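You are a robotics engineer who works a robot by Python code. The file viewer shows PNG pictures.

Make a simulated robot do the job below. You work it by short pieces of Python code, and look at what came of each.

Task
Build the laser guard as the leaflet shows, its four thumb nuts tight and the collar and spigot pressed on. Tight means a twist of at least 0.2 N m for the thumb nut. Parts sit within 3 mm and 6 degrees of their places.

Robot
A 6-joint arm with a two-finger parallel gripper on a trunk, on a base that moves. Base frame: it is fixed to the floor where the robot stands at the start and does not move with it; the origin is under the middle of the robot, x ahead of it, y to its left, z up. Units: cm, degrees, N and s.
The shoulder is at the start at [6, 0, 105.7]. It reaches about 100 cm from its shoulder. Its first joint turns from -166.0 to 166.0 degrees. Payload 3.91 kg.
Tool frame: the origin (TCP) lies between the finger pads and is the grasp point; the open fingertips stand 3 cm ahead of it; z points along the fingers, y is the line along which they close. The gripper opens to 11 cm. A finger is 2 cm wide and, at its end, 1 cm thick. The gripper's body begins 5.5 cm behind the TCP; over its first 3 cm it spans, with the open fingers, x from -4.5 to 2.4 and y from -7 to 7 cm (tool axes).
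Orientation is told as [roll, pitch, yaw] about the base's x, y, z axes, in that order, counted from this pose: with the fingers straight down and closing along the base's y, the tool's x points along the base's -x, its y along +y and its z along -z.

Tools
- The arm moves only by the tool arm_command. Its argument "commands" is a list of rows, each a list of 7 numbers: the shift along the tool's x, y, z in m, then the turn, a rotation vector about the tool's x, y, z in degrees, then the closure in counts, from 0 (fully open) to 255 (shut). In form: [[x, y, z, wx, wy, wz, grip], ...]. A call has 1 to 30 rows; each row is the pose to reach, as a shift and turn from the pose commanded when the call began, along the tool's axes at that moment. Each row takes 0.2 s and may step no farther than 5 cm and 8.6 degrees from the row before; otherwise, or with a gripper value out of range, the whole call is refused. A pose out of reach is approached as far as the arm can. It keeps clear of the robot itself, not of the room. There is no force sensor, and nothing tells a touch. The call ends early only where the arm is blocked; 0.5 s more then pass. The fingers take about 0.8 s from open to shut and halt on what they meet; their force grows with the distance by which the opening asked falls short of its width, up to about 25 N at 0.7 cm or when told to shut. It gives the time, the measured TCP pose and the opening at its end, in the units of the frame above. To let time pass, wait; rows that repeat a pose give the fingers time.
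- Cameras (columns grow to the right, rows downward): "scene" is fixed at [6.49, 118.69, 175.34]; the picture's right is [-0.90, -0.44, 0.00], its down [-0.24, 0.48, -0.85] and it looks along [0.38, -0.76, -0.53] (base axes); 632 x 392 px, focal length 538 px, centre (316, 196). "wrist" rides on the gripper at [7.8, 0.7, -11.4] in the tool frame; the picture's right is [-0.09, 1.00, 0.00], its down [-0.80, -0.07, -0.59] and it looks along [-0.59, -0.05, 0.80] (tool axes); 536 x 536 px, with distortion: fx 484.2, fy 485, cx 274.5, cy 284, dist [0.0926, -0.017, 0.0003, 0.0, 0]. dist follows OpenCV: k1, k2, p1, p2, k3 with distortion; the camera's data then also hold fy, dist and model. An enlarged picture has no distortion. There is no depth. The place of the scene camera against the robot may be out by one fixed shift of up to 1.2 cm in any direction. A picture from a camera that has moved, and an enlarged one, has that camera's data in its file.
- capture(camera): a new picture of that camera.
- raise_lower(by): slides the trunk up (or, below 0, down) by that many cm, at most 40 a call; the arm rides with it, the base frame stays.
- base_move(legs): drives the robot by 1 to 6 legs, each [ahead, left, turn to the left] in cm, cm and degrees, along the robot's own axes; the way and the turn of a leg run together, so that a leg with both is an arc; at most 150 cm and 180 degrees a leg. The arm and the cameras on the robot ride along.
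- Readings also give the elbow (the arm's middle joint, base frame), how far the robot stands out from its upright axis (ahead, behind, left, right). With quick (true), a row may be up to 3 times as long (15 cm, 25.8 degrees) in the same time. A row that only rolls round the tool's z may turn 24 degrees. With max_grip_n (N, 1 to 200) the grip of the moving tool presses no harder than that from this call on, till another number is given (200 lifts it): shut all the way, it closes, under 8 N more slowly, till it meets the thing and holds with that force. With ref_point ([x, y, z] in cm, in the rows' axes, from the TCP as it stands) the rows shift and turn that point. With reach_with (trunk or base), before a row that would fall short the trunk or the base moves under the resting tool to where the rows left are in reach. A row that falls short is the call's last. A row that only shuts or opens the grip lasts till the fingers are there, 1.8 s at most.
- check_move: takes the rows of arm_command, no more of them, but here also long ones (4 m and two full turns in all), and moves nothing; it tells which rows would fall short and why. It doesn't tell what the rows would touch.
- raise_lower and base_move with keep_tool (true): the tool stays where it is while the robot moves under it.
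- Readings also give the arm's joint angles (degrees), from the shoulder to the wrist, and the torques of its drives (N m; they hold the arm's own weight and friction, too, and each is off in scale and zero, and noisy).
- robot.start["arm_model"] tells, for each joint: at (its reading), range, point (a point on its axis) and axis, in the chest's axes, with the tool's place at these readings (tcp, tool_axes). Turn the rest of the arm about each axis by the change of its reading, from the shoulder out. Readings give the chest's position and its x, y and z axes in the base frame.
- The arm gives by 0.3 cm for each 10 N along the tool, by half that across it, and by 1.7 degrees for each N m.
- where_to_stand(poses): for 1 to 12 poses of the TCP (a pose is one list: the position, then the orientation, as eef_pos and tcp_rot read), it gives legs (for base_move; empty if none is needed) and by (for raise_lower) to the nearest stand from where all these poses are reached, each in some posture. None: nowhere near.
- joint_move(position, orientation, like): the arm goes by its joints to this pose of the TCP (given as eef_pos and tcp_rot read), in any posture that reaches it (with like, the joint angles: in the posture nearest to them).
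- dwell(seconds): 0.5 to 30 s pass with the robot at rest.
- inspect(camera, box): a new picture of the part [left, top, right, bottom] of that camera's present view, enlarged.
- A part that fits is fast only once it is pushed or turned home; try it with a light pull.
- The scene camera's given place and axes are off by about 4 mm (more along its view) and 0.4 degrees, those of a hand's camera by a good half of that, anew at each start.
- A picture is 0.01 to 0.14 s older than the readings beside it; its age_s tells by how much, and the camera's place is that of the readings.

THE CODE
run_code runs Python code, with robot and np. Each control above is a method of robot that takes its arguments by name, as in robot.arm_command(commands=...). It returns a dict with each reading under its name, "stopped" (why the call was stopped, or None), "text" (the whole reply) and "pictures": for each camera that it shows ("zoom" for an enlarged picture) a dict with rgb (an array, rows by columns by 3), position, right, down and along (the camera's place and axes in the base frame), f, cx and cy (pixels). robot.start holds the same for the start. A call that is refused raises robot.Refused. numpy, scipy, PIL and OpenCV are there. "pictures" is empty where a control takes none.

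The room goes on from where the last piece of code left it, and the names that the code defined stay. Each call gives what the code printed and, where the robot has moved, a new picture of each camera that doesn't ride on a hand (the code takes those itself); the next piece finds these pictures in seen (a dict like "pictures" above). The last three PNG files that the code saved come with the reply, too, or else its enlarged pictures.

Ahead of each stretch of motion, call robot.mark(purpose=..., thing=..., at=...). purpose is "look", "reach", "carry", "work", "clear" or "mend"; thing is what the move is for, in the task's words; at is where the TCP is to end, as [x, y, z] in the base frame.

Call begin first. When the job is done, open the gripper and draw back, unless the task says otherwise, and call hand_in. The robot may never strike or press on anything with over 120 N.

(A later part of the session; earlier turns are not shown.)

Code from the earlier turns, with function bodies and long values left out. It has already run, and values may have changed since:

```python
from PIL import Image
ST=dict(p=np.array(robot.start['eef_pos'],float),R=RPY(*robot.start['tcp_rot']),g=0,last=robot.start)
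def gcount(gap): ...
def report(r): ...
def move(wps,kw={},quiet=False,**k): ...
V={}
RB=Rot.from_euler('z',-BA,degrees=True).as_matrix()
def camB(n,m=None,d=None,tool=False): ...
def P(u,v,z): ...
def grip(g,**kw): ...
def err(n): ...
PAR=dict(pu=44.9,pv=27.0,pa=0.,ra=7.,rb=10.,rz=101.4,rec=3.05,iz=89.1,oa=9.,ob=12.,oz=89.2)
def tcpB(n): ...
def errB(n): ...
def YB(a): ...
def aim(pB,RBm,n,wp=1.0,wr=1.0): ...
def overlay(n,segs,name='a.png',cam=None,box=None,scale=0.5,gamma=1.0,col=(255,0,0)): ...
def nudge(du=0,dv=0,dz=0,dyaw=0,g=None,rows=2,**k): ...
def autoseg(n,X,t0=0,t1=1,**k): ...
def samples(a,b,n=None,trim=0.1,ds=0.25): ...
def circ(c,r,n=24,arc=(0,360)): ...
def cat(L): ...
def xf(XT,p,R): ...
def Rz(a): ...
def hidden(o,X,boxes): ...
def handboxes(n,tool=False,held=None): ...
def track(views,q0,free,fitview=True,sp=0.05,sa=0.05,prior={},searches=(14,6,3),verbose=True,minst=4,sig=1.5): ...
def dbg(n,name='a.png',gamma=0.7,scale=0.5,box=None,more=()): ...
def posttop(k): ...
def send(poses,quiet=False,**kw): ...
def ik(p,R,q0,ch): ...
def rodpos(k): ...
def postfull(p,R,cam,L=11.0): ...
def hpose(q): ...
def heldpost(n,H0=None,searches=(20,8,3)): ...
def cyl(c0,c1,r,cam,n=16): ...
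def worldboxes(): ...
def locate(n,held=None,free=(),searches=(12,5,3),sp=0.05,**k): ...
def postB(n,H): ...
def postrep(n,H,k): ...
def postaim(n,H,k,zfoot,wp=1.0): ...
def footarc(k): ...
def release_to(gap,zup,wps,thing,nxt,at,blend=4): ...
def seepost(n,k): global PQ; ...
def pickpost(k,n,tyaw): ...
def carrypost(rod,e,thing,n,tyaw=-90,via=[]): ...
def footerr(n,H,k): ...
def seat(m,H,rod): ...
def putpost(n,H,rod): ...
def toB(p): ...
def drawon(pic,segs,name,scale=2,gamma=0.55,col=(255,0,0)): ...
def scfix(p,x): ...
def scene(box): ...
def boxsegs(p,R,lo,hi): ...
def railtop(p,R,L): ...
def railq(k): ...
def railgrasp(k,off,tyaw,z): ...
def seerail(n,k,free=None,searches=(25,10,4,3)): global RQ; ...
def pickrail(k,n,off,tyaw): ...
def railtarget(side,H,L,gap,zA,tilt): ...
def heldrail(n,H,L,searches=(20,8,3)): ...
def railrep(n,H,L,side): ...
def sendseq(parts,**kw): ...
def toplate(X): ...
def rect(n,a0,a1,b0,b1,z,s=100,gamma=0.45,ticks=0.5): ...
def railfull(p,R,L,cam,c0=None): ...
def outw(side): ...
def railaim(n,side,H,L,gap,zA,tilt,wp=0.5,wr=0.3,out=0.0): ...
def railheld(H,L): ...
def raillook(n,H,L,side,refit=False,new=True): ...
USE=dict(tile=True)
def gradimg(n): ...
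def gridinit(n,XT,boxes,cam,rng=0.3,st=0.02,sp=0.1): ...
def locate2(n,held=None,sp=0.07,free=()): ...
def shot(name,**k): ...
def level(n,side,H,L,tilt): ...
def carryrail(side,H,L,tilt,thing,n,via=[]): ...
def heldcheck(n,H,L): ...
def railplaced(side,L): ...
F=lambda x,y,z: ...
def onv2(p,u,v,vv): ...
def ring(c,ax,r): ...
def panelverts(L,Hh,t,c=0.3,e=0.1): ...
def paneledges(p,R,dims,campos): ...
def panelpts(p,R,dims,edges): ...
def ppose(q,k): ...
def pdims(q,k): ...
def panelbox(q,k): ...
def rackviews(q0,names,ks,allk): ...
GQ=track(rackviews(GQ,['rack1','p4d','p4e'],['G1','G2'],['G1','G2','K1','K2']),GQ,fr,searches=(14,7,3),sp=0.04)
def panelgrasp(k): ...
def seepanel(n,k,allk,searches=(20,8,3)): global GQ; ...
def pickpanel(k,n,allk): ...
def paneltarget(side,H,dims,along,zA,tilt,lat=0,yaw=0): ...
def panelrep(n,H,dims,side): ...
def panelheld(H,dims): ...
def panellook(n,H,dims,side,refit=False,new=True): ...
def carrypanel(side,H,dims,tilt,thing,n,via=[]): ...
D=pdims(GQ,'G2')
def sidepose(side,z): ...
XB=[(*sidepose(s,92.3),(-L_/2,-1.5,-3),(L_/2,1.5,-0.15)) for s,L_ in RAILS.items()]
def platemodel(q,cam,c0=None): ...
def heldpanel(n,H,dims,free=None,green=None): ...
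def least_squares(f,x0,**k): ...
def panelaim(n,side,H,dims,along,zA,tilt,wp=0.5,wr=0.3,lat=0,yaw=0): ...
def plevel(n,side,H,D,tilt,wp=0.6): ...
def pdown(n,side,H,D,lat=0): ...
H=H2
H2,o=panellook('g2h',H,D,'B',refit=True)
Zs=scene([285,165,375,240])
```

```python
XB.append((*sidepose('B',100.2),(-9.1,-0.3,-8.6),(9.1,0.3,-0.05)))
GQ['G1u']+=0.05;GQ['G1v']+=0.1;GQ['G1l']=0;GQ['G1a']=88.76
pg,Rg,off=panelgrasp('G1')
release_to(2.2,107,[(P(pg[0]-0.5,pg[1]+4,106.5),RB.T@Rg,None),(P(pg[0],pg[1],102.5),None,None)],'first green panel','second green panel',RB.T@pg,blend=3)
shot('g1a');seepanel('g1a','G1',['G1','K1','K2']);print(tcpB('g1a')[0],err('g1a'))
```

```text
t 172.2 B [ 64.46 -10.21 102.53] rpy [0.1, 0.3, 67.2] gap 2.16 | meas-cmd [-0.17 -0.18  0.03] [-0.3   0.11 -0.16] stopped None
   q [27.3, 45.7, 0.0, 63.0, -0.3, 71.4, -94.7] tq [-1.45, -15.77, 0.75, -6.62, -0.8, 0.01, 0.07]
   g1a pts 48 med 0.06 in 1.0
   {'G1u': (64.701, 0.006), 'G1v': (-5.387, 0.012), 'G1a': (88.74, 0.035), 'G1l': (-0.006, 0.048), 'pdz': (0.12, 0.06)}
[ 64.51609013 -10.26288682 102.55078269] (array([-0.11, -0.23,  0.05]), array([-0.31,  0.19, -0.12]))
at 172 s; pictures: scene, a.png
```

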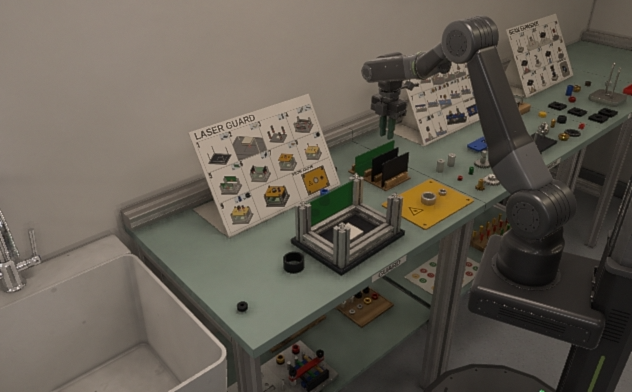

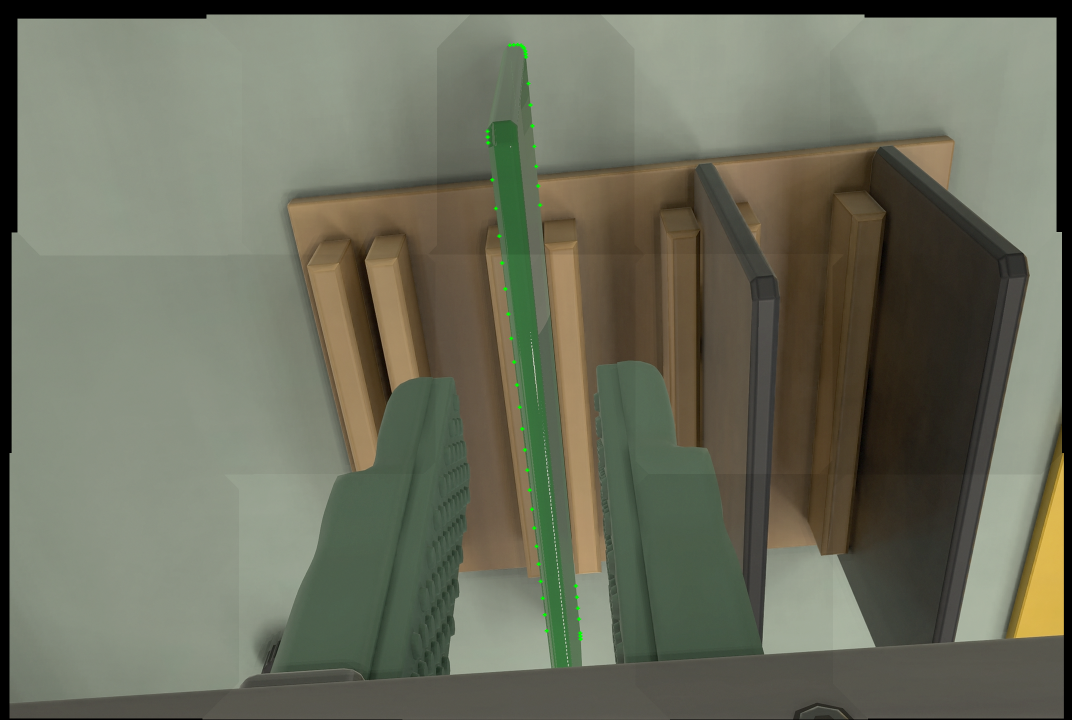

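```python
def pickpanel(k,n,allk):
    pg,Rg,off=panelgrasp(k);p,R=aim(pg,Rg,n,wp=0.3,wr=0)
    move([(p+[0,0,3],R,None),(p,R,None)],step=3,quiet=True)
    m=n[:-1]+'b';shot(m);vw=rackviews(GQ,[m],[k],allk)
    V[m]['d']=np.r_[gridinit(m,vw[m][0](GQ,None),vw[m][1],camB(m),rng=0.16,sp=0.05),0,0,0];track(vw,GQ,[],sp=0.06,searches=(6,3))
    pp,RR=tcpB(m);e=RR.T@(ppose(GQ,k)[0]-pp);print('panel in tool',np.round(e,2))
    if abs(e[1])>0.22:
        d=RR@[0,0.7*e[1],0];nudge(d[0],d[1],0,quiet=True)
    r=grip(255);assert 0.2<r['finger_gap']<0.65
    return dict(x=e[0],y=0,z=e[2],rx=0.1,ry=0,rz=0.1)
H=pickpanel('G1','g1a',['G1','K1','K2']);D=pdims(GQ,'G1')
H,o=carrypanel('F',H,D,2,'second green panel','g1d')
A,B=o;assert abs(A[1])<0.5 and abs(A[0])<0.5 and 100.8<A[2]<101.8
move([panelaim('g1d','F',H,D,-0.05,100.55,2,wp=0.55,wr=0.3)],minrows=2)
H,o=panellook('g1e',H,D,'F',refit=True);print(errB('g1e')[0])
```

```text
g1b pts 31 med 0.29 in 1.0 d [ 0.017 -0.067  0.012 -0.004  0.028 -0.02 ] +- [0.007 0.013 0.055]
panel in tool [-4.65 -0.12 -0.18]
t 174.2 B [ 64.48 -10.02  96.77] rpy [0.0, 0.3, 67.2] gap 0.46 | meas-cmd [-0.15 -0.02  0.06] [-0.3   0.01 -0.14] stopped None
   q [27.1, 49.3, 0.0, 66.4, -0.3, 64.1, -94.5] tq [-0.86, -15.98, 0.53, -5.49, -0.81, 0.55, 0.08]
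   held 59 of 79 {'x': -4.661, 'y': -0.017, 'z': -0.213, 'rx': 0.149, 'ry': -0.046, 'rz': 0.192}
   g1d pts 146 med 0.42 in 0.79 d [ 0.006 -0.029  0.074 -0.058  0.076  0.092] +- [0.009 0.007 0.015]
   along -0.064 | near side -0.214 z 101.45 | far side -0.252 z 101.97 | roll,tilt,yaw [-0.06  1.63  0.12]
t 178.8 B [ 37.47  22.18 109.19] rpy [0.3, -2.1, 69.7] gap 0.46 | meas-cmd [-0.14 -0.08  0.15] [0.02 0.19 0.11] stopped None
   q [-19.4, 13.6, 0.0, 99.7, 1.9, 65.4, -51.4] tq [-1.01, -6.62, 0.7, -6.64, -0.74, 0.03, 0.06]
   held 61 of 80 {'x': -4.651, 'y': -0.015, 'z': -0.245, 'rx': 0.156, 'ry': -0.095, 'rz': 0.203}
   g1e pts 128 med 0.8 in 0.62 d [-0.003  0.024  0.099 -0.04   0.058  0.058] +- [0.008 0.008 0.017]
   along 0.027 | near side -0.025 z 100.69 | far side -0.075 z 101.37 | roll,tilt,yaw [-0.1   2.17  0.16]
[-0.14129163 -0.08911909  0.17265017]
at 179 s; pictures: scene, a.png
```

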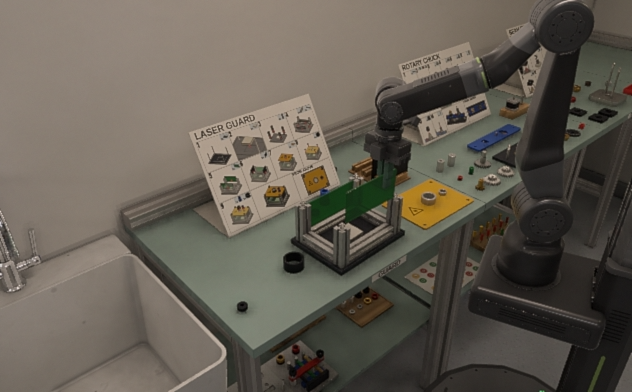

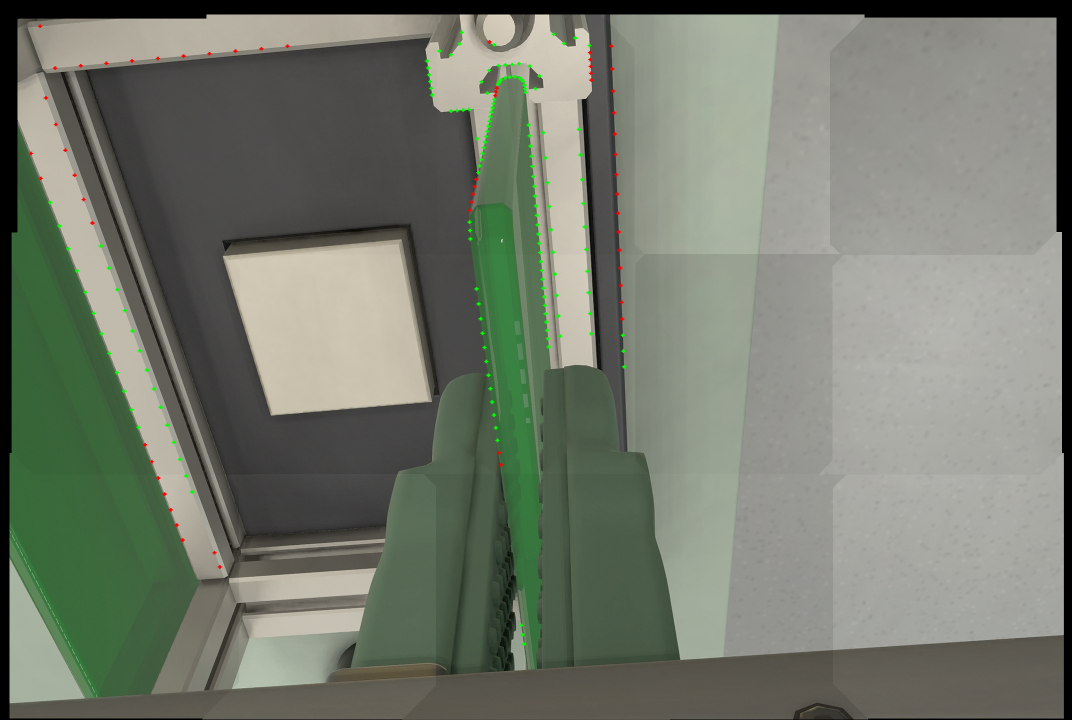

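```python
RY=['ryB','ryF','ryL','ryR']
def locate2(n,held=None,sp=0.07,free=()):
    V[n].pop('d',None);c0=camB(n);bx=handboxes(n,held=held)+worldboxes()
    V[n]['d']=np.r_[gridinit(n,platemodel(PAR,c0,c0),bx,c0),0,0,0]
    fr=list(free)+(RY if USE.get('rails') else [])
    return locate(n,held,searches=(7,4,3),sp=sp,free=fr,prior={k:(0,0.05) for k in fr if k in RY})
H,o=panellook('g1e',H,D,'F',new=False)
nudge(0.02,0.04,-0.9,rows=2)
H,o=panellook('g1f',H,D,'F');print(errB('g1f')[0])
```

```text
g1e pts 139 med 0.38 in 0.79 d [ 0.     0.033  0.045 -0.02   0.074  0.109] +- [0.008 0.01  0.034]
   {'ryB': (0.014, 0.02), 'ryF': (0.022, 0.009), 'ryL': (0.045, 0.03), 'ryR': (-0.065, 0.01)}
   along 0.015 | near side -0.020 z 100.63 | far side -0.086 z 101.33 | roll,tilt,yaw [-0.12  2.19  0.21]
t 180.1 B [ 37.53  22.31 108.24] rpy [0.2, -2.1, 69.7] gap 0.46 | meas-cmd [-0.11  0.    0.1 ] [0.02 0.09 0.1 ] stopped None
   q [-19.2, 14.6, 0.0, 100.2, 2.0, 64.0, -51.6] tq [-0.77, -6.35, 0.54, -6.88, -0.77, 0.01, 0.05]
   g1f pts 147 med 0.26 in 0.97 d [ 0.038 -0.08   0.002 -0.022  0.047  0.09 ] +- [0.008 0.009 0.032]
   {'ryB': (-0.024, 0.019), 'ryF': (-0.001, 0.006), 'ryL': (0.019, 0.028), 'ryR': (-0.001, 0.01)}
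   along -0.106 | near side 0.074 z 99.76 | far side 0.032 z 100.47 | roll,tilt,yaw [-0.17  2.26  0.14]
[-0.05248802 -0.00818355  0.14912262]
at 180 s; pictures: scene, a.png
```

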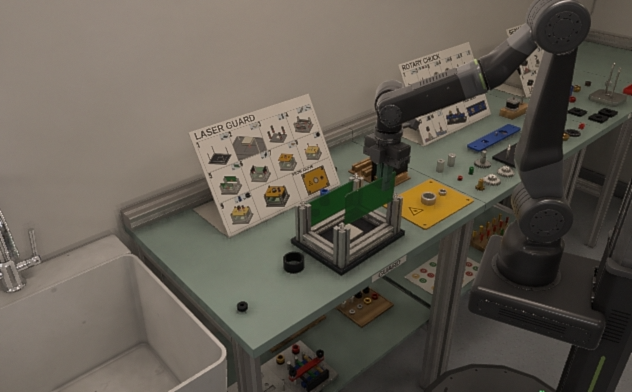

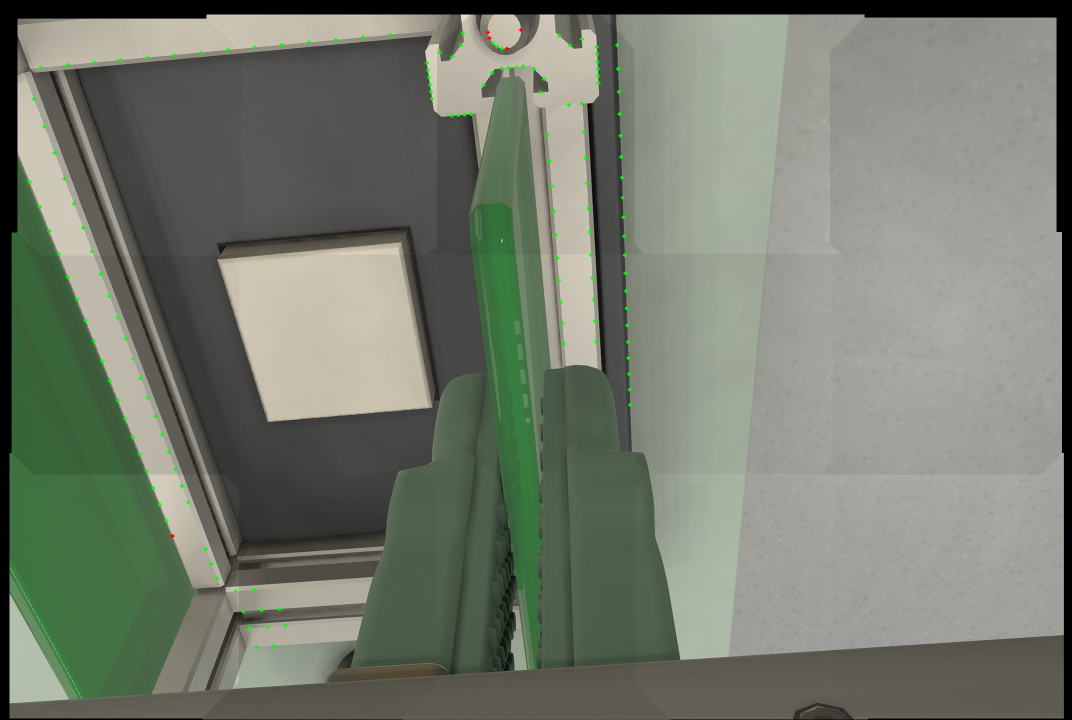

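```python
PAR.update(ryB=0,ryF=0,ryL=0,ryR=0)
plevel('g1f','F',H,D,2)
H2,o=panellook('g1g',H,D,'F',refit=True);print(errB('g1g')[0]);A,B=o
Zs=scene([325,165,415,240]);drawon(Zs,[],'b.png',gamma=0.7,scale=1.5)
if B[2]<99.6 and A[2]<99.5:
    H=H2;pdown('g1g','F',H,D)
    H2,o=panellook('g1h',H,D,'F',refit=True);print(errB('g1h')[0])
    Zs=scene([325,180,415,255]);drawon(Zs,[],'b.png',gamma=0.7,scale=1.5)
```

```text
t 181.2 B [ 37.25  22.49 107.19] rpy [0.2, 0.3, 69.7] gap 0.46 | meas-cmd [-0.26 -0.03 -0.21] [-0.21  0.04  0.02] stopped None
   q [-20.7, 15.7, 0.0, 100.9, 0.0, 63.6, -49.2] tq [-0.95, -7.56, 0.57, -6.36, -0.73, 0.09, 0.02]
   held 65 of 80 {'x': -4.647, 'y': -0.014, 'z': -0.273, 'rx': 0.136, 'ry': -0.195, 'rz': 0.18}
   g1g pts 134 med 0.25 in 0.99 d [ 0.047  0.031  0.147 -0.014 -0.001  0.091] +- [0.007 0.008 0.03 ]
   {'ryB': (0.009, 0.019), 'ryF': (0.054, 0.009), 'ryL': (0.043, 0.028), 'ryR': (-0.004, 0.01)}
   along -0.025 | near side -0.043 z 99.06 | far side -0.087 z 99.07 | roll,tilt,yaw [-0.04  0.01  0.14]
[-0.06979259  0.02244946  0.00585304]
t 183.1 B [37.41 22.45 99.87] rpy [0.3, 0.2, 69.6] gap 0.46 | meas-cmd [-0.09 -0.08  0.03] [-0.01  0.16 -0.05] stopped None
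   q [-20.6, 23.0, 0.0, 106.5, 0.0, 50.8, -49.2] tq [-1.43, -7.77, 0.47, -4.97, -0.6, 0.15, 0.01]
   held 29 of 30 {'x': -4.604, 'y': -0.008, 'z': -0.289, 'rx': 0.272, 'ry': -0.206, 'rz': 0.201}
   g1h pts 103 med 0.19 in 0.98 d [ 0.005  0.027  0.147 -0.004 -0.001  0.047] +- [0.004 0.003 0.011]
   {'ryB': (0.004, 0.022), 'ryF': (0.031, 0.012), 'ryL': (0.0, 0.05), 'ryR': (0.017, 0.009)}
   along 0.137 | near side -0.025 z 91.79 | far side -0.015 z 91.78 | roll,tilt,yaw [ 0.02 -0.03 -0.03]
[-0.03131429 -0.08511369  0.27607496]
at 183 s; pictures: scene, a.png, b.png
```

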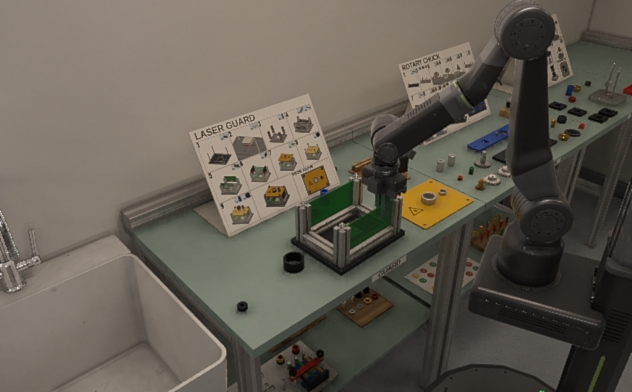

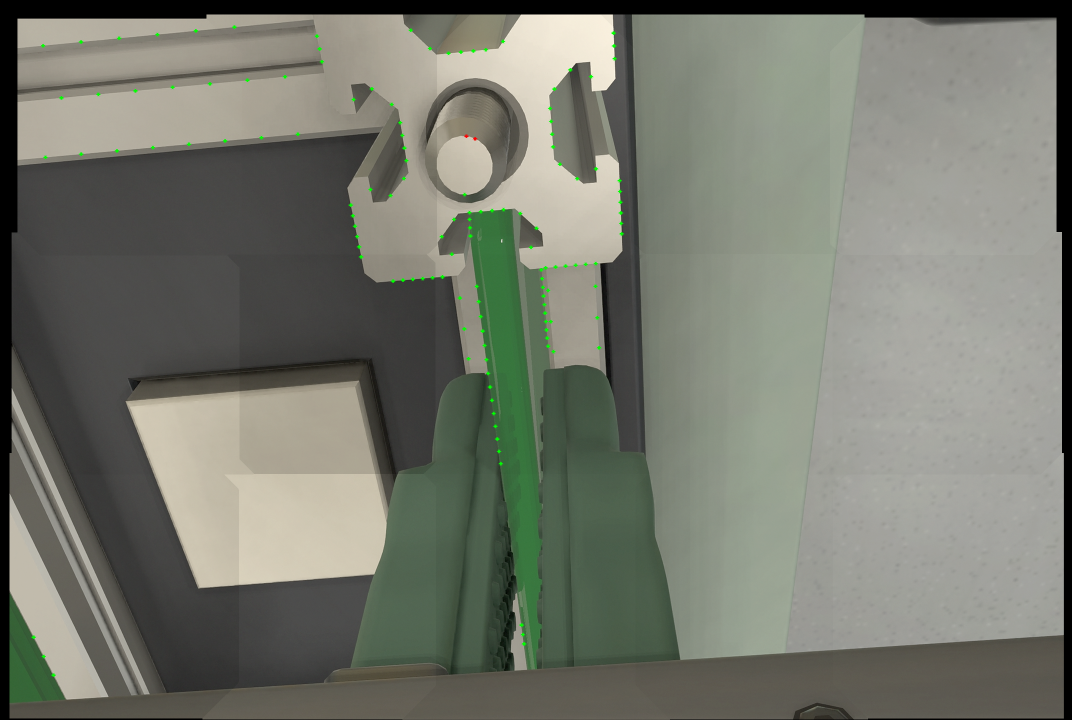

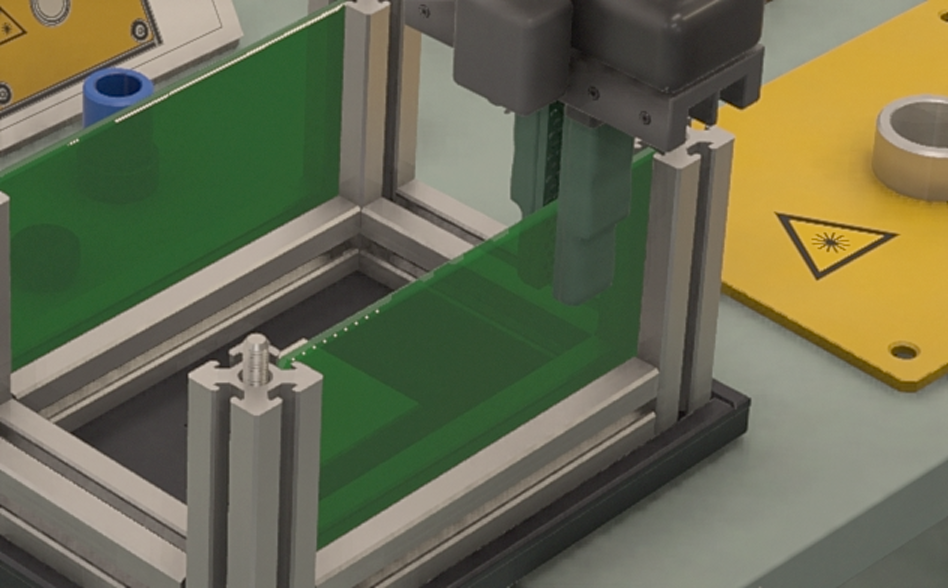

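```python
robot.mark(purpose='clear',thing='second green panel',at=(ST['p']*[1,1,0]+[0,0,107]).tolist())
grip(gcount(2.2));shot('g1i')
XB.append((*sidepose('F',100.2),(-9.1,-0.3,-8.6),(9.1,0.3,-0.05)))
locate2('g1i')
a=overlay('g1h',[],name=None,box=(420,170,600,400),scale=1.5);b=overlay('g1i',[],name=None,box=(420,170,600,400),scale=1.5);Image.fromarray(np.hstack([a,b])).save('a.png')
GQ.update(K1u=55.85,K1v=-5.2,K2u=60.27,K2v=-5.3,K1a=88.75,K2a=88.75,bL=12.17,pdz=0.12)
GQ=track(rackviews(GQ,['g1a'],['K1','K2'],['G1','K1','K2']),GQ,['K1u','K1v','K2u','K2v','K1a','K2a'],fitview=False,searches=(20,8,3))
GQ=track(rackviews(GQ,['g1a','rack1','lid1'],['K1','K2'],['K1','K2']),GQ,['K1u','K1v','K2u','K2v','K1a','K2a','bL'],searches=(12,6,3));dbg('g1a','b.png');
```

```text
t 183.8 B [37.53 22.49 99.82] rpy [0.3, 0.3, 69.6] gap 2.16 | meas-cmd [ 0.03 -0.04 -0.02] [-0.11  0.16 -0.05] stopped None
   q [-20.7, 23.1, 0.0, 106.4, -0.1, 50.8, -49.2] tq [-1.33, -8.02, 0.67, -5.2, -0.63, 0.2, 0.08]
   g1i pts 123 med 0.13 in 0.98 d [-0.072 -0.044 -0.044 -0.003  0.013  0.024] +- [0.004 0.003 0.011]
   {'ryB': (0.036, 0.022), 'ryF': (0.029, 0.01), 'ryL': (0.0, 0.05), 'ryR': (-0.006, 0.009)}
   g1a pts 103 med 0.24 in 0.89
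   {'K1u': (55.902, 0.003), 'K1v': (-5.178, 0.004), 'K2u': (60.559, 0.104), 'K2v': (-5.281, 0.012), 'K1a': (88.702, 0.04), 'K2a': (86.291, 1.036)}
   g1a pts 108 med 0.18 in 0.88 d [ 0.021 -0.05  -0.027  0.008 -0.038  0.023] +- [0.034 0.033 0.026]
   rack1 pts 18 med 0.13 in 1.0 d [-0.008  0.008  0.     0.003  0.002 -0.001] +- [0.035 0.036 0.049]
   lid1 pts 112 med 0.19 in 0.96 d [-0.013  0.041  0.004  0.016  0.016 -0.004] +- [0.039 0.034 0.037]
   {'K1u': (55.939, 0.033), 'K1v': (-5.254, 0.032), 'K2u': (60.335, 0.033), 'K2v': (-5.346, 0.032), 'K1a': (88.718, 0.058), 'K2a': (88.783, 0.111), 'bL': (12.143, 0.016)}
at 184 s; pictures: scene, a.png, b.png
```

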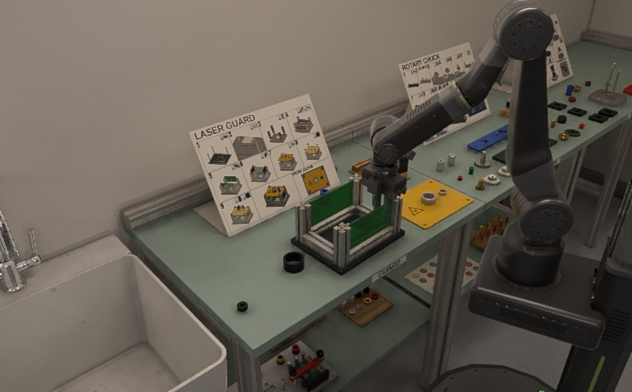

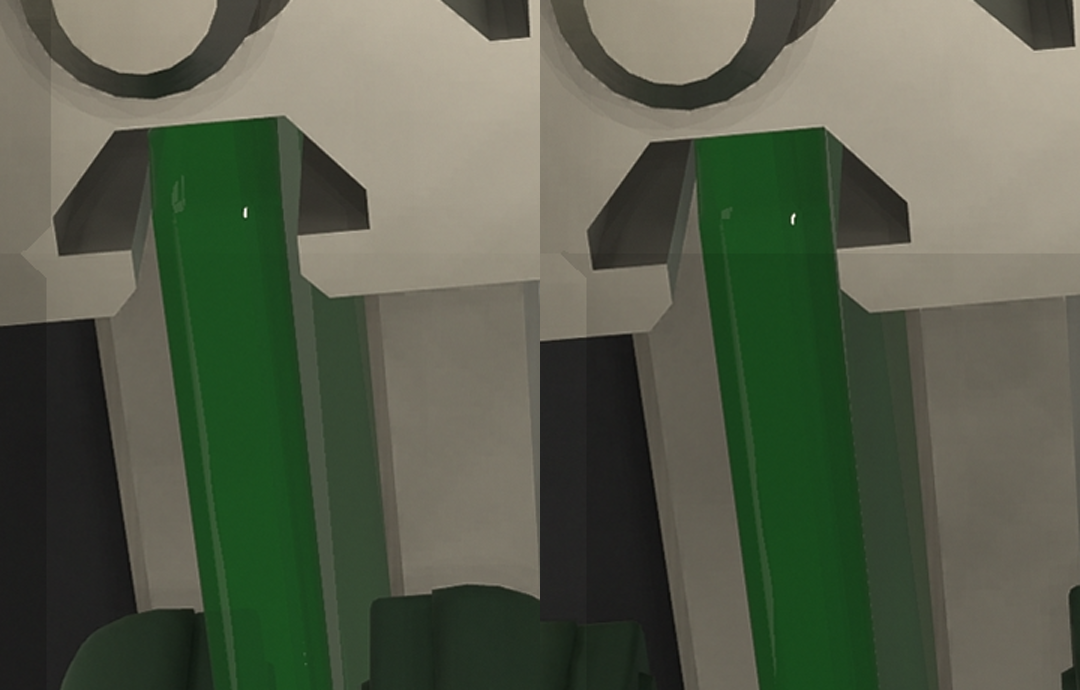

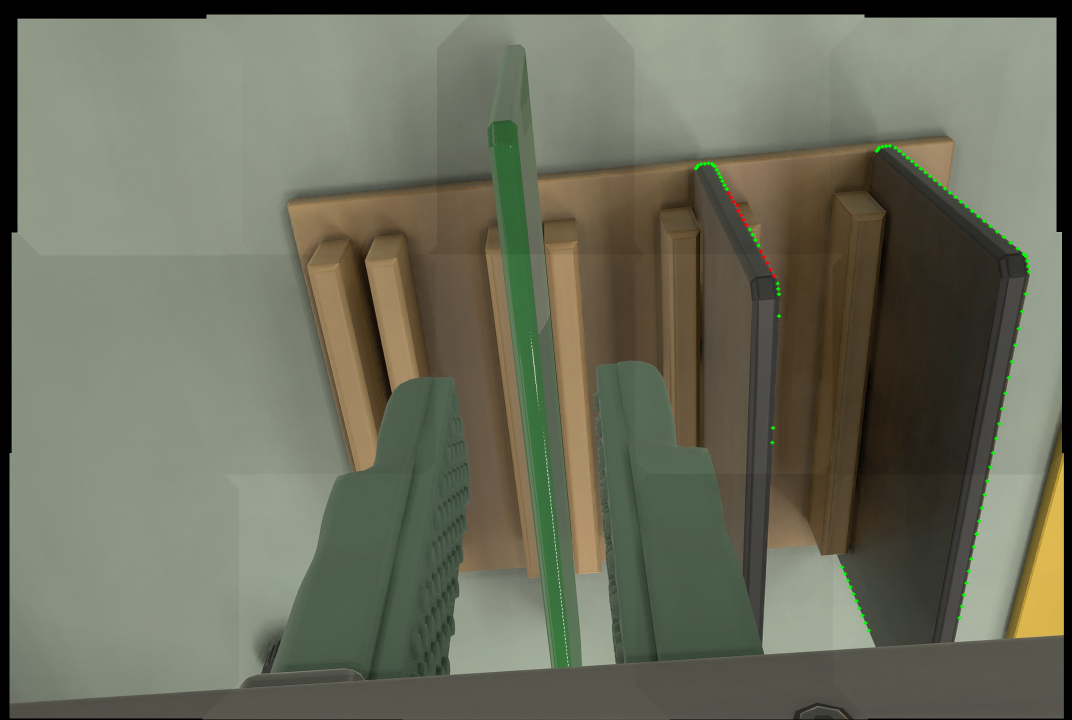

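```python
GQ['bL']=12.16
pg,Rg,off=panelgrasp('K2')
robot.mark(purpose='reach',thing='first black panel',at=(RB.T@pg).tolist())
move([(ST['p']*[1,1,0]+[0,0,107],None,None),(P(pg[0]-2,pg[1]+3,106.5),RB.T@Rg,None),(P(pg[0],pg[1],102.5),None,None)],blend=3)
shot('k2a');seepanel('k2a','K2',['K1','K2']);print(tcpB('k2a')[0],err('k2a'))
assert abs(GQ['K2u']-60.3)<0.25 and abs(GQ['K2a']-88.75)<0.5
H=pickpanel('K2','k2a',['K1','K2']);D=pdims(GQ,'K2')
H,o=carrypanel('L',H,D,3,'first black panel','k2d')
```

```text
t 187.3 B [ 60.33  -7.16 102.43] rpy [0.1, -0.1, 67.6] gap 2.16 | meas-cmd [ 0.03 -0.13 -0.07] [0.1  0.1  0.22] stopped None
   q [24.8, 40.2, 0.0, 72.8, 0.1, 67.0, -92.6] tq [-1.41, -13.91, 0.8, -6.33, -0.76, 0.07, 0.06]
   k2a pts 87 med 0.06 in 1.0
   {'K2u': (60.335, 0.005), 'K2v': (-5.27, 0.017), 'K2a': (88.763, 0.029), 'K2l': (-0.077, 0.051), 'pdz': (0.118, 0.057)}
[ 60.40415496  -7.2205389  102.53076145] (array([ 0.1 , -0.19,  0.03]), array([0.11, 0.1 , 0.16]))
   k2b pts 55 med 0.21 in 0.89 d [ 0.021  0.091  0.046  0.002  0.024 -0.034] +- [0.007 0.019 0.054]
panel in tool [-1.66 -0.23 -0.19]
t 189.9 B [60.27 -7.03 96.81] rpy [0.2, -0.2, 67.1] gap 0.46 | meas-cmd [-0.15 -0.14  0.1 ] [ 0.2   0.2  -0.26] stopped None
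   q [24.6, 44.3, 0.0, 76.2, 0.1, 59.5, -91.9] tq [-1.38, -14.76, 0.73, -5.3, -0.63, 0.15, 0.08]
   held 52 of 56 {'x': -1.736, 'y': -0.009, 'z': -0.209, 'rx': 0.113, 'ry': 0.097, 'rz': 0.231}
   k2d pts 122 med 0.3 in 0.79 d [ 0.04  -0.046 -0.02   0.056  0.003  0.06 ] +- [0.012 0.009 0.041]
   {'ryB': (0.02, 0.02), 'ryF': (0.0, 0.05), 'ryL': (0.024, 0.01), 'ryR': (0.0, 0.05)}
   along 0.031 | near side -0.072 z 101.15 | far side -0.042 z 101.73 | roll,tilt,yaw [-0.19  2.73 -0.14]
at 195 s; pictures: scene, a.png
```

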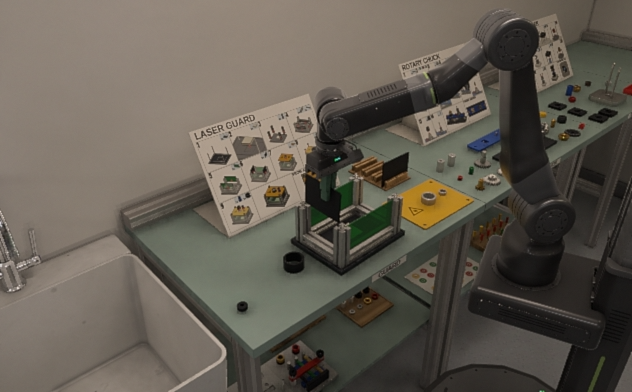

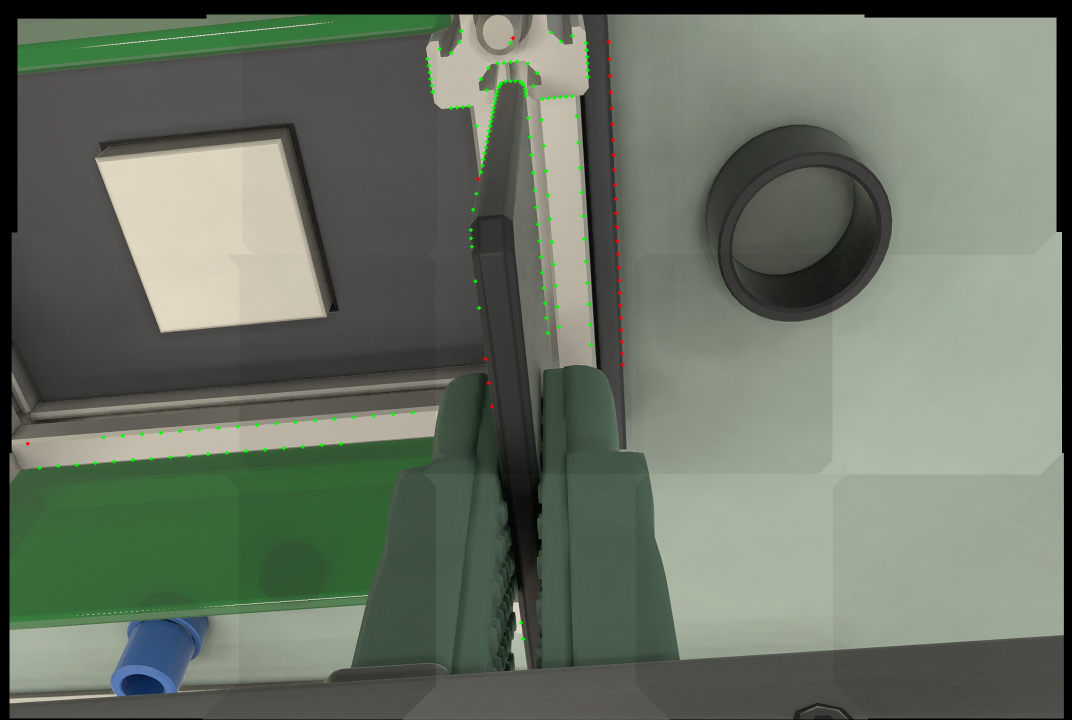

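```python
def pinsert(n,side,H,D,tilt):
    b=n[:-1];A,B=panelrep(n,H,D,side);cur=n
    assert abs(A[1])<0.5 and abs(A[0])<0.5 and 100.7<A[2]<101.8
    if abs(A[1])>0.1 or abs(A[0])>0.2:
        move([panelaim(n,side,H,D,-0.05,100.55,tilt,wp=0.55,wr=0.3)],minrows=2,quiet=True)
        cur=b+'e';H,(A,B)=panellook(cur,H,D,side,refit=True)
        assert abs(A[1])<0.15 and abs(A[0])<0.25,'realign'
    Rs=sidepose(side,0)[1];d=Rs@[-0.6*(A[0]+0.03),-0.6*A[1],99.8-A[2]];nudge(*d,rows=3 if A[2]>100.9 else 2,quiet=True)
    H,(A,B)=panellook(b+'f',H,D,side);assert A[2]<100.02,'near corner not in'
    plevel(b+'f',side,H,D,tilt);H,(A,B)=panellook(b+'g',H,D,side,refit=True);assert B[2]<99.6 and A[2]<99.5,'far end not in'
    pdown(b+'g',side,H,D);H2,(A,B)=panellook(b+'h',H,D,side);return A,B
pinsert('k2d','L',H,D,3)
Zs=scene([285,180,375,255]);drawon(Zs,[],'b.png',gamma=0.7,scale=1.5)
```

```text
along 0.031 | near side -0.072 z 101.15 | far side -0.042 z 101.73 | roll,tilt,yaw [-0.19  2.73 -0.14]
   k2f pts 94 med 0.21 in 0.98 d [ 0.04  -0.118  0.061 -0.019 -0.003  0.048] +- [0.01  0.008 0.035]
   {'ryB': (-0.011, 0.02), 'ryF': (0.0, 0.05), 'ryL': (0.039, 0.01), 'ryR': (0.0, 0.05)}
   along -0.149 | near side 0.088 z 100.11 | far side 0.129 z 100.68 | roll,tilt,yaw [-0.11  2.71 -0.19]
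Traceback (most recent call last):
  File "code103", line 13, in <module>
    pinsert('k2d','L',H,D,3)
    ~~~~~~~^^^^^^^^^^^^^^^^^
  File "code103", line 10, in pinsert
    H,(A,B)=panellook(b+'f',H,D,side);assert A[2]<100.02,'near corner not in'
                                             ^^^^^^^^^^^
AssertionError: near corner not in
at 196 s; pictures: scene, a.png
```

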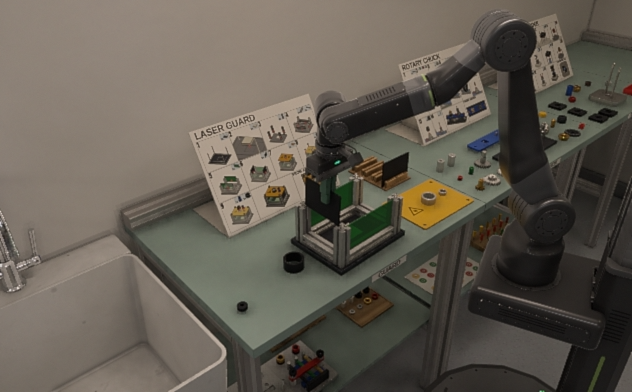

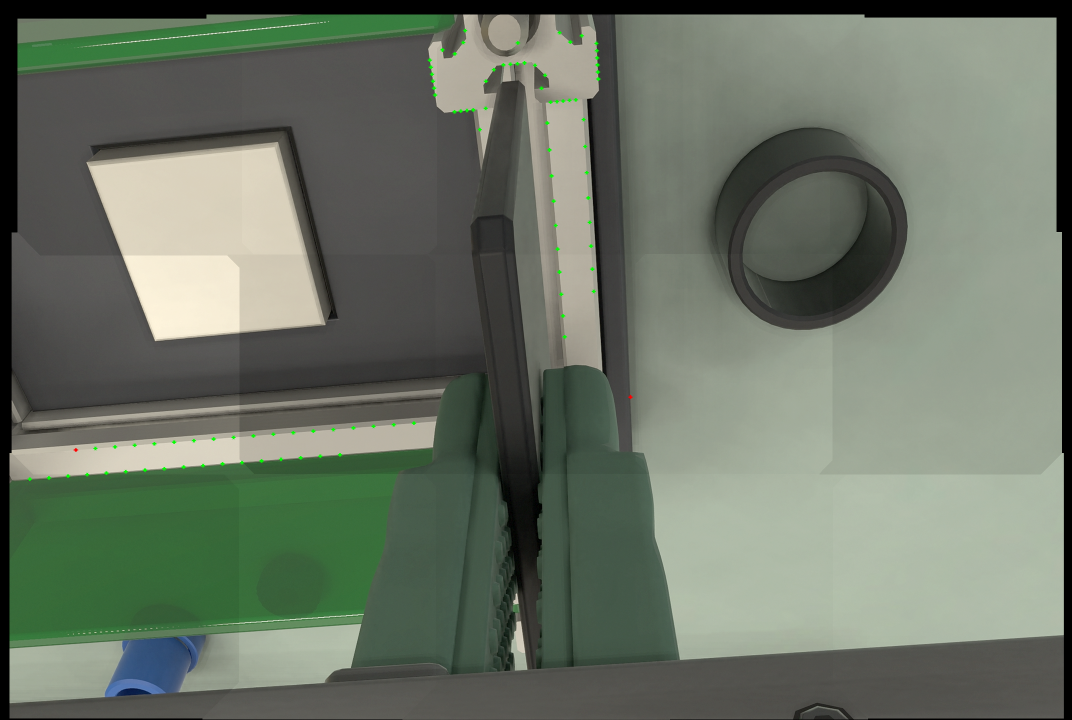

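```python
report(ST['last']);print(errB('k2f')[0])
nudge(-0.08,0.13,0.03,rows=2)
H,(A,B)=panellook('k2f2',H,D,'L',refit=True);print(errB('k2f2')[0])
```

```text
t 195.5 B [ 42.28  37.2  108.7 ] rpy [0.2, -2.8, -20.6] gap 0.46 | meas-cmd [-0.01 -0.    0.12] [ 0.1   0.2  -0.17] stopped None
   q [-30.4, 29.0, 0.0, 80.6, -2.2, 68.4, 51.4] tq [-0.96, -11.5, 0.55, -6.72, -0.82, 0.1, 0.05]
[-0.01856244 -0.07039704  0.11511229]
t 196.2 B [ 42.2   37.28 108.7 ] rpy [0.2, -2.9, -20.5] gap 0.46 | meas-cmd [-0.02 -0.06  0.09] [ 0.1   0.1  -0.07] stopped None
   q [-30.5, 29.0, 0.0, 80.6, -2.3, 68.4, 51.6] tq [-1.17, -10.71, 0.62, -7.07, -0.91, 0.11, 0.05]
   held 49 of 53 {'x': -1.739, 'y': -0.008, 'z': -0.221, 'rx': 0.104, 'ry': 0.139, 'rz': 0.245}
   k2f2 pts 91 med 0.17 in 1.0 d [ 0.101 -0.142 -0.012 -0.005  0.001  0.021] +- [0.01  0.008 0.034]
   {'ryB': (0.021, 0.02), 'ryF': (0.0, 0.05), 'ryL': (0.045, 0.01), 'ryR': (0.0, 0.05)}
   along -0.119 | near side 0.045 z 100.08 | far side 0.088 z 100.66 | roll,tilt,yaw [-0.09  2.75 -0.2 ]
[ 0.0225299  -0.15625395  0.04313024]
at 196 s; pictures: scene, a.png
```

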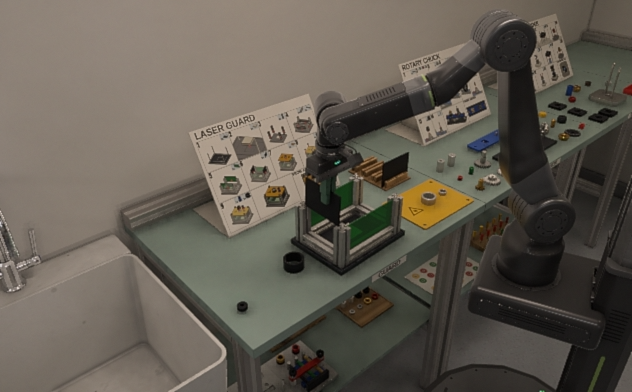

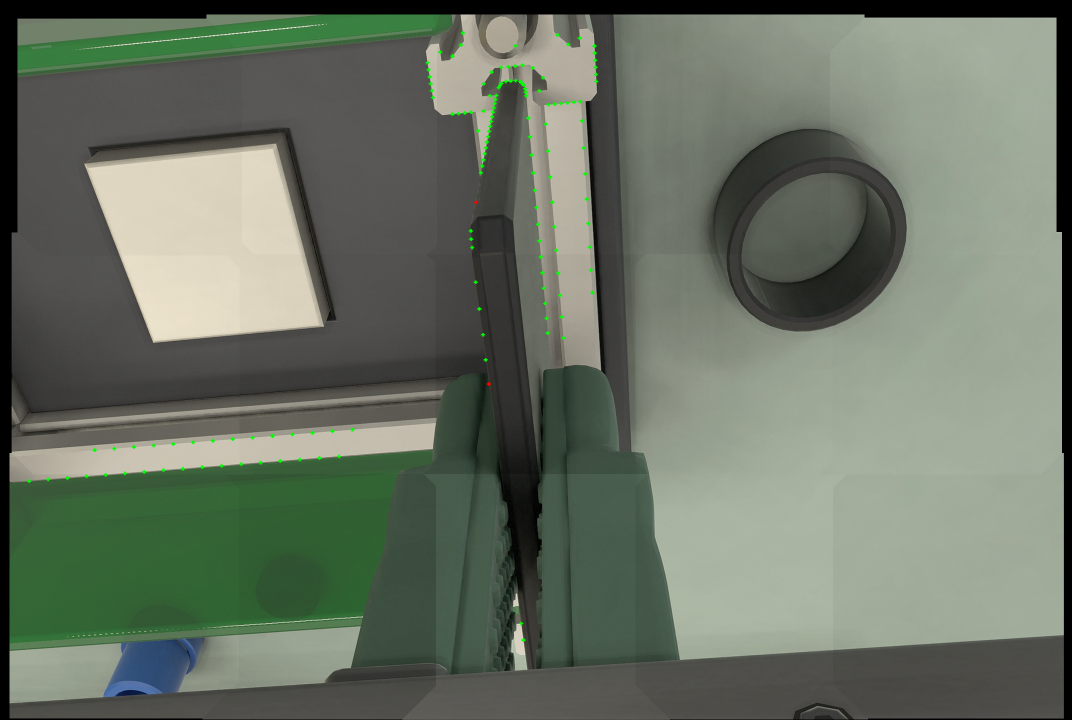

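```python
def pfinish(n,b,side,H,D,tilt):
    plevel(n,side,H,D,tilt);H,(A,B)=panellook(b+'g',H,D,side,refit=True);assert B[2]<99.6 and A[2]<99.5,'far end not in'
    pdown(b+'g',side,H,D);H2,(A,B)=panellook(b+'h',H,D,side);print(errB(b+'h')[0]);return A,B
pfinish('k2f2','k2','L',H,D,3)
Zs=scene([285,180,375,255]);drawon(Zs,[],'b.png',gamma=0.7,scale=1.5)
```

```text
t 197.4 B [ 42.51  37.14 107.54] rpy [-0.2, -0.1, -20.5] gap 0.46 | meas-cmd [-0.01 -0.18  0.08] [-0.3   0.03 -0.22] stopped None
   q [-29.3, 30.9, 0.0, 79.3, -0.2, 69.8, 49.7] tq [-0.57, -11.45, 0.5, -6.49, -0.83, 0.18, 0.0]
   held 56 of 58 {'x': -1.738, 'y': -0.008, 'z': -0.228, 'rx': 0.094, 'ry': 0.143, 'rz': 0.24}
   k2g pts 111 med 0.32 in 0.81 d [-0.002  0.035  0.013  0.028  0.002  0.049] +- [0.009 0.007 0.032]
   {'ryB': (0.001, 0.02), 'ryF': (0.0, 0.05), 'ryL': (0.024, 0.01), 'ryR': (0.0, 0.05)}
   along -0.052 | near side 0.070 z 99.16 | far side 0.113 z 99.16 | roll,tilt,yaw [ 0.21 -0.01 -0.2 ]
t 199.3 B [42.62 37.19 99.96] rpy [-0.2, -0.2, -20.5] gap 0.46 | meas-cmd [ 0.11 -0.08  0.11] [-0.29 -0.06 -0.21] stopped None
   q [-29.3, 36.4, 0.0, 84.4, -0.3, 59.2, 49.8] tq [-1.53, -11.33, 0.86, -5.46, -0.58, 0.16, 0.1]
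   k2h pts 95 med 0.51 in 0.89 d [ 0.03  -0.078  0.012  0.002  0.012  0.058] +- [0.004 0.004 0.014]
   {'ryB': (0.016, 0.02), 'ryF': (0.021, 0.01), 'ryL': (0.035, 0.01), 'ryR': (0.0, 0.05)}
   along -0.105 | near side 0.096 z 91.60 | far side 0.132 z 91.60 | roll,tilt,yaw [ 0.26 -0.01 -0.17]
[ 0.11970057 -0.09339904  0.11814118]
at 199 s; pictures: scene, a.png, b.png
```

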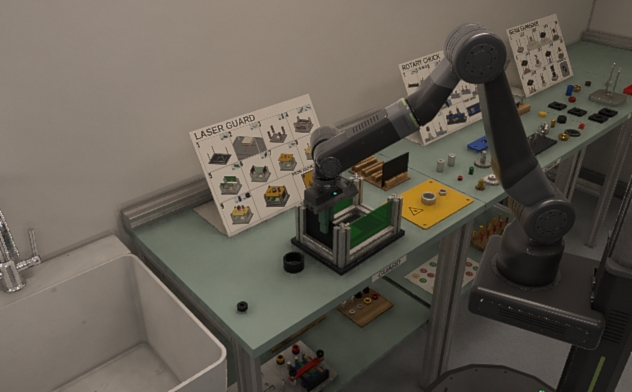

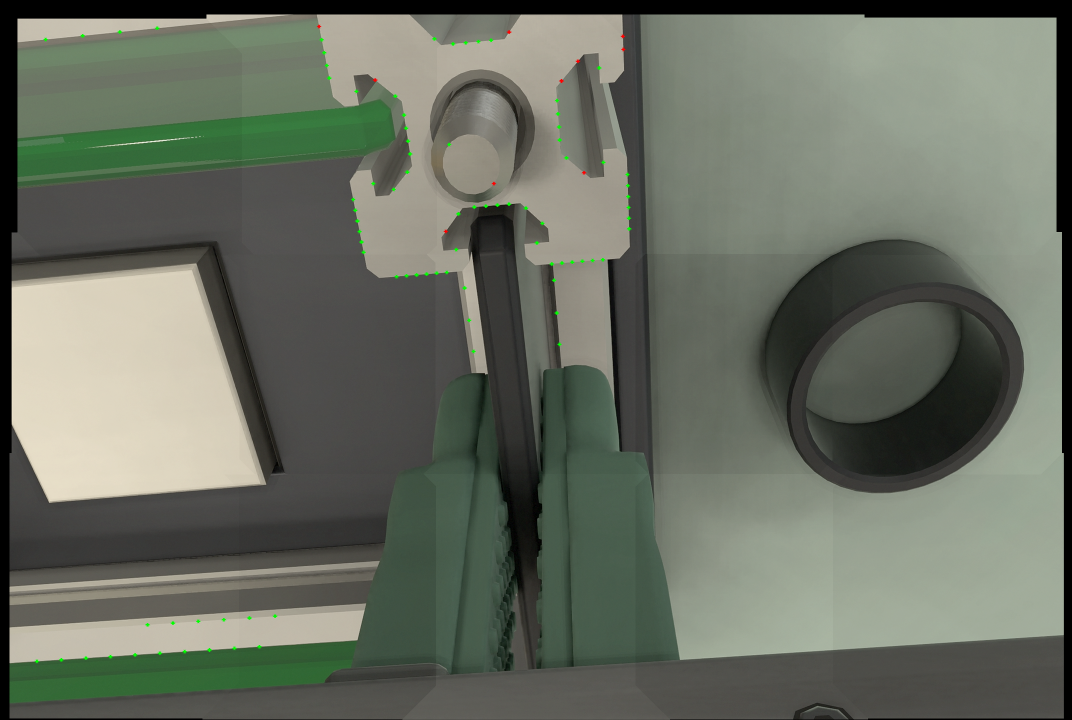

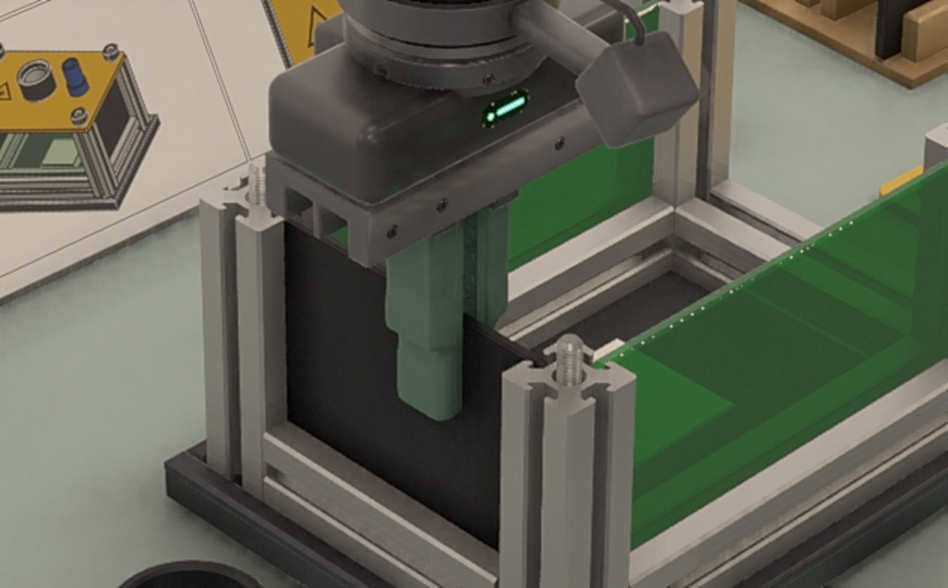

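```python
XB.append((*sidepose('L',100.2),(-6.1,-0.3,-8.6),(6.1,0.3,-0.05)))
pg,Rg,off=panelgrasp('K1')
release_to(2.2,107,[(P(pg[0]-1,pg[1]+4,106.5),RB.T@Rg,None),(P(pg[0],pg[1],102.5),None,None)],'first black panel','second black panel',RB.T@pg,blend=3)
shot('k1a');seepanel('k1a','K1',['K1']);print(tcpB('k1a')[0],err('k1a'))
assert abs(GQ['K1u']-55.92)<0.25 and abs(GQ['K1a']-88.75)<0.5
H=pickpanel('K1','k1a',['K1']);D=pdims(GQ,'K1')
H,o=carrypanel('R',H,D,3,'second black panel','k1d')
```

```text
t 204.4 B [ 55.71  -7.02 102.4 ] rpy [0.1, 0.1, 67.1] gap 2.22 | meas-cmd [-0.19 -0.08 -0.1 ] [-0.1   0.1  -0.22] stopped None
   q [24.9, 35.2, 0.0, 81.7, -0.1, 63.2, -92.3] tq [-1.36, -12.53, 0.6, -5.9, -0.75, 0.02, 0.08]
   k1a pts 84 med 0.06 in 1.0
   {'K1u': (55.921, 0.005), 'K1v': (-5.163, 0.018), 'K1a': (88.767, 0.031), 'K1l': (-0.011, 0.055), 'pdz': (0.114, 0.056)}
[ 55.82127225  -7.04314606 102.41935465] (array([-0.08, -0.11, -0.08]), array([-0.06,  0.22, -0.14]))
   k1b pts 54 med 0.22 in 1.0 d [-0.01   0.084  0.042  0.001  0.032 -0.006] +- [0.007 0.013 0.05 ]
panel in tool [-1.78 -0.25 -0.21]
t 207.3 B [55.92 -7.01 96.72] rpy [0.2, 0.1, 67.1] gap 0.46 | meas-cmd [-0.16 -0.19 -0.02] [-0.1   0.2  -0.27] stopped None
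   q [24.8, 40.0, 0.0, 84.4, -0.1, 55.7, -92.1] tq [-1.1, -13.27, 0.53, -5.3, -0.69, 0.05, 0.05]
   held 52 of 54 {'x': -1.718, 'y': -0.009, 'z': -0.205, 'rx': 0.088, 'ry': -0.068, 'rz': 0.207}
   k1d pts 110 med 0.22 in 0.97 d [-0.063  0.087 -0.036 -0.003  0.005  0.055] +- [0.011 0.008 0.037]
   {'ryB': (-0.006, 0.02), 'ryF': (0.0, 0.05), 'ryL': (0.0, 0.05), 'ryR': (-0.012, 0.009)}
   along 0.168 | near side 0.023 z 101.39 | far side 0.065 z 102.01 | roll,tilt,yaw [ 0.06  2.93 -0.2 ]
at 212 s; pictures: scene, a.png
```

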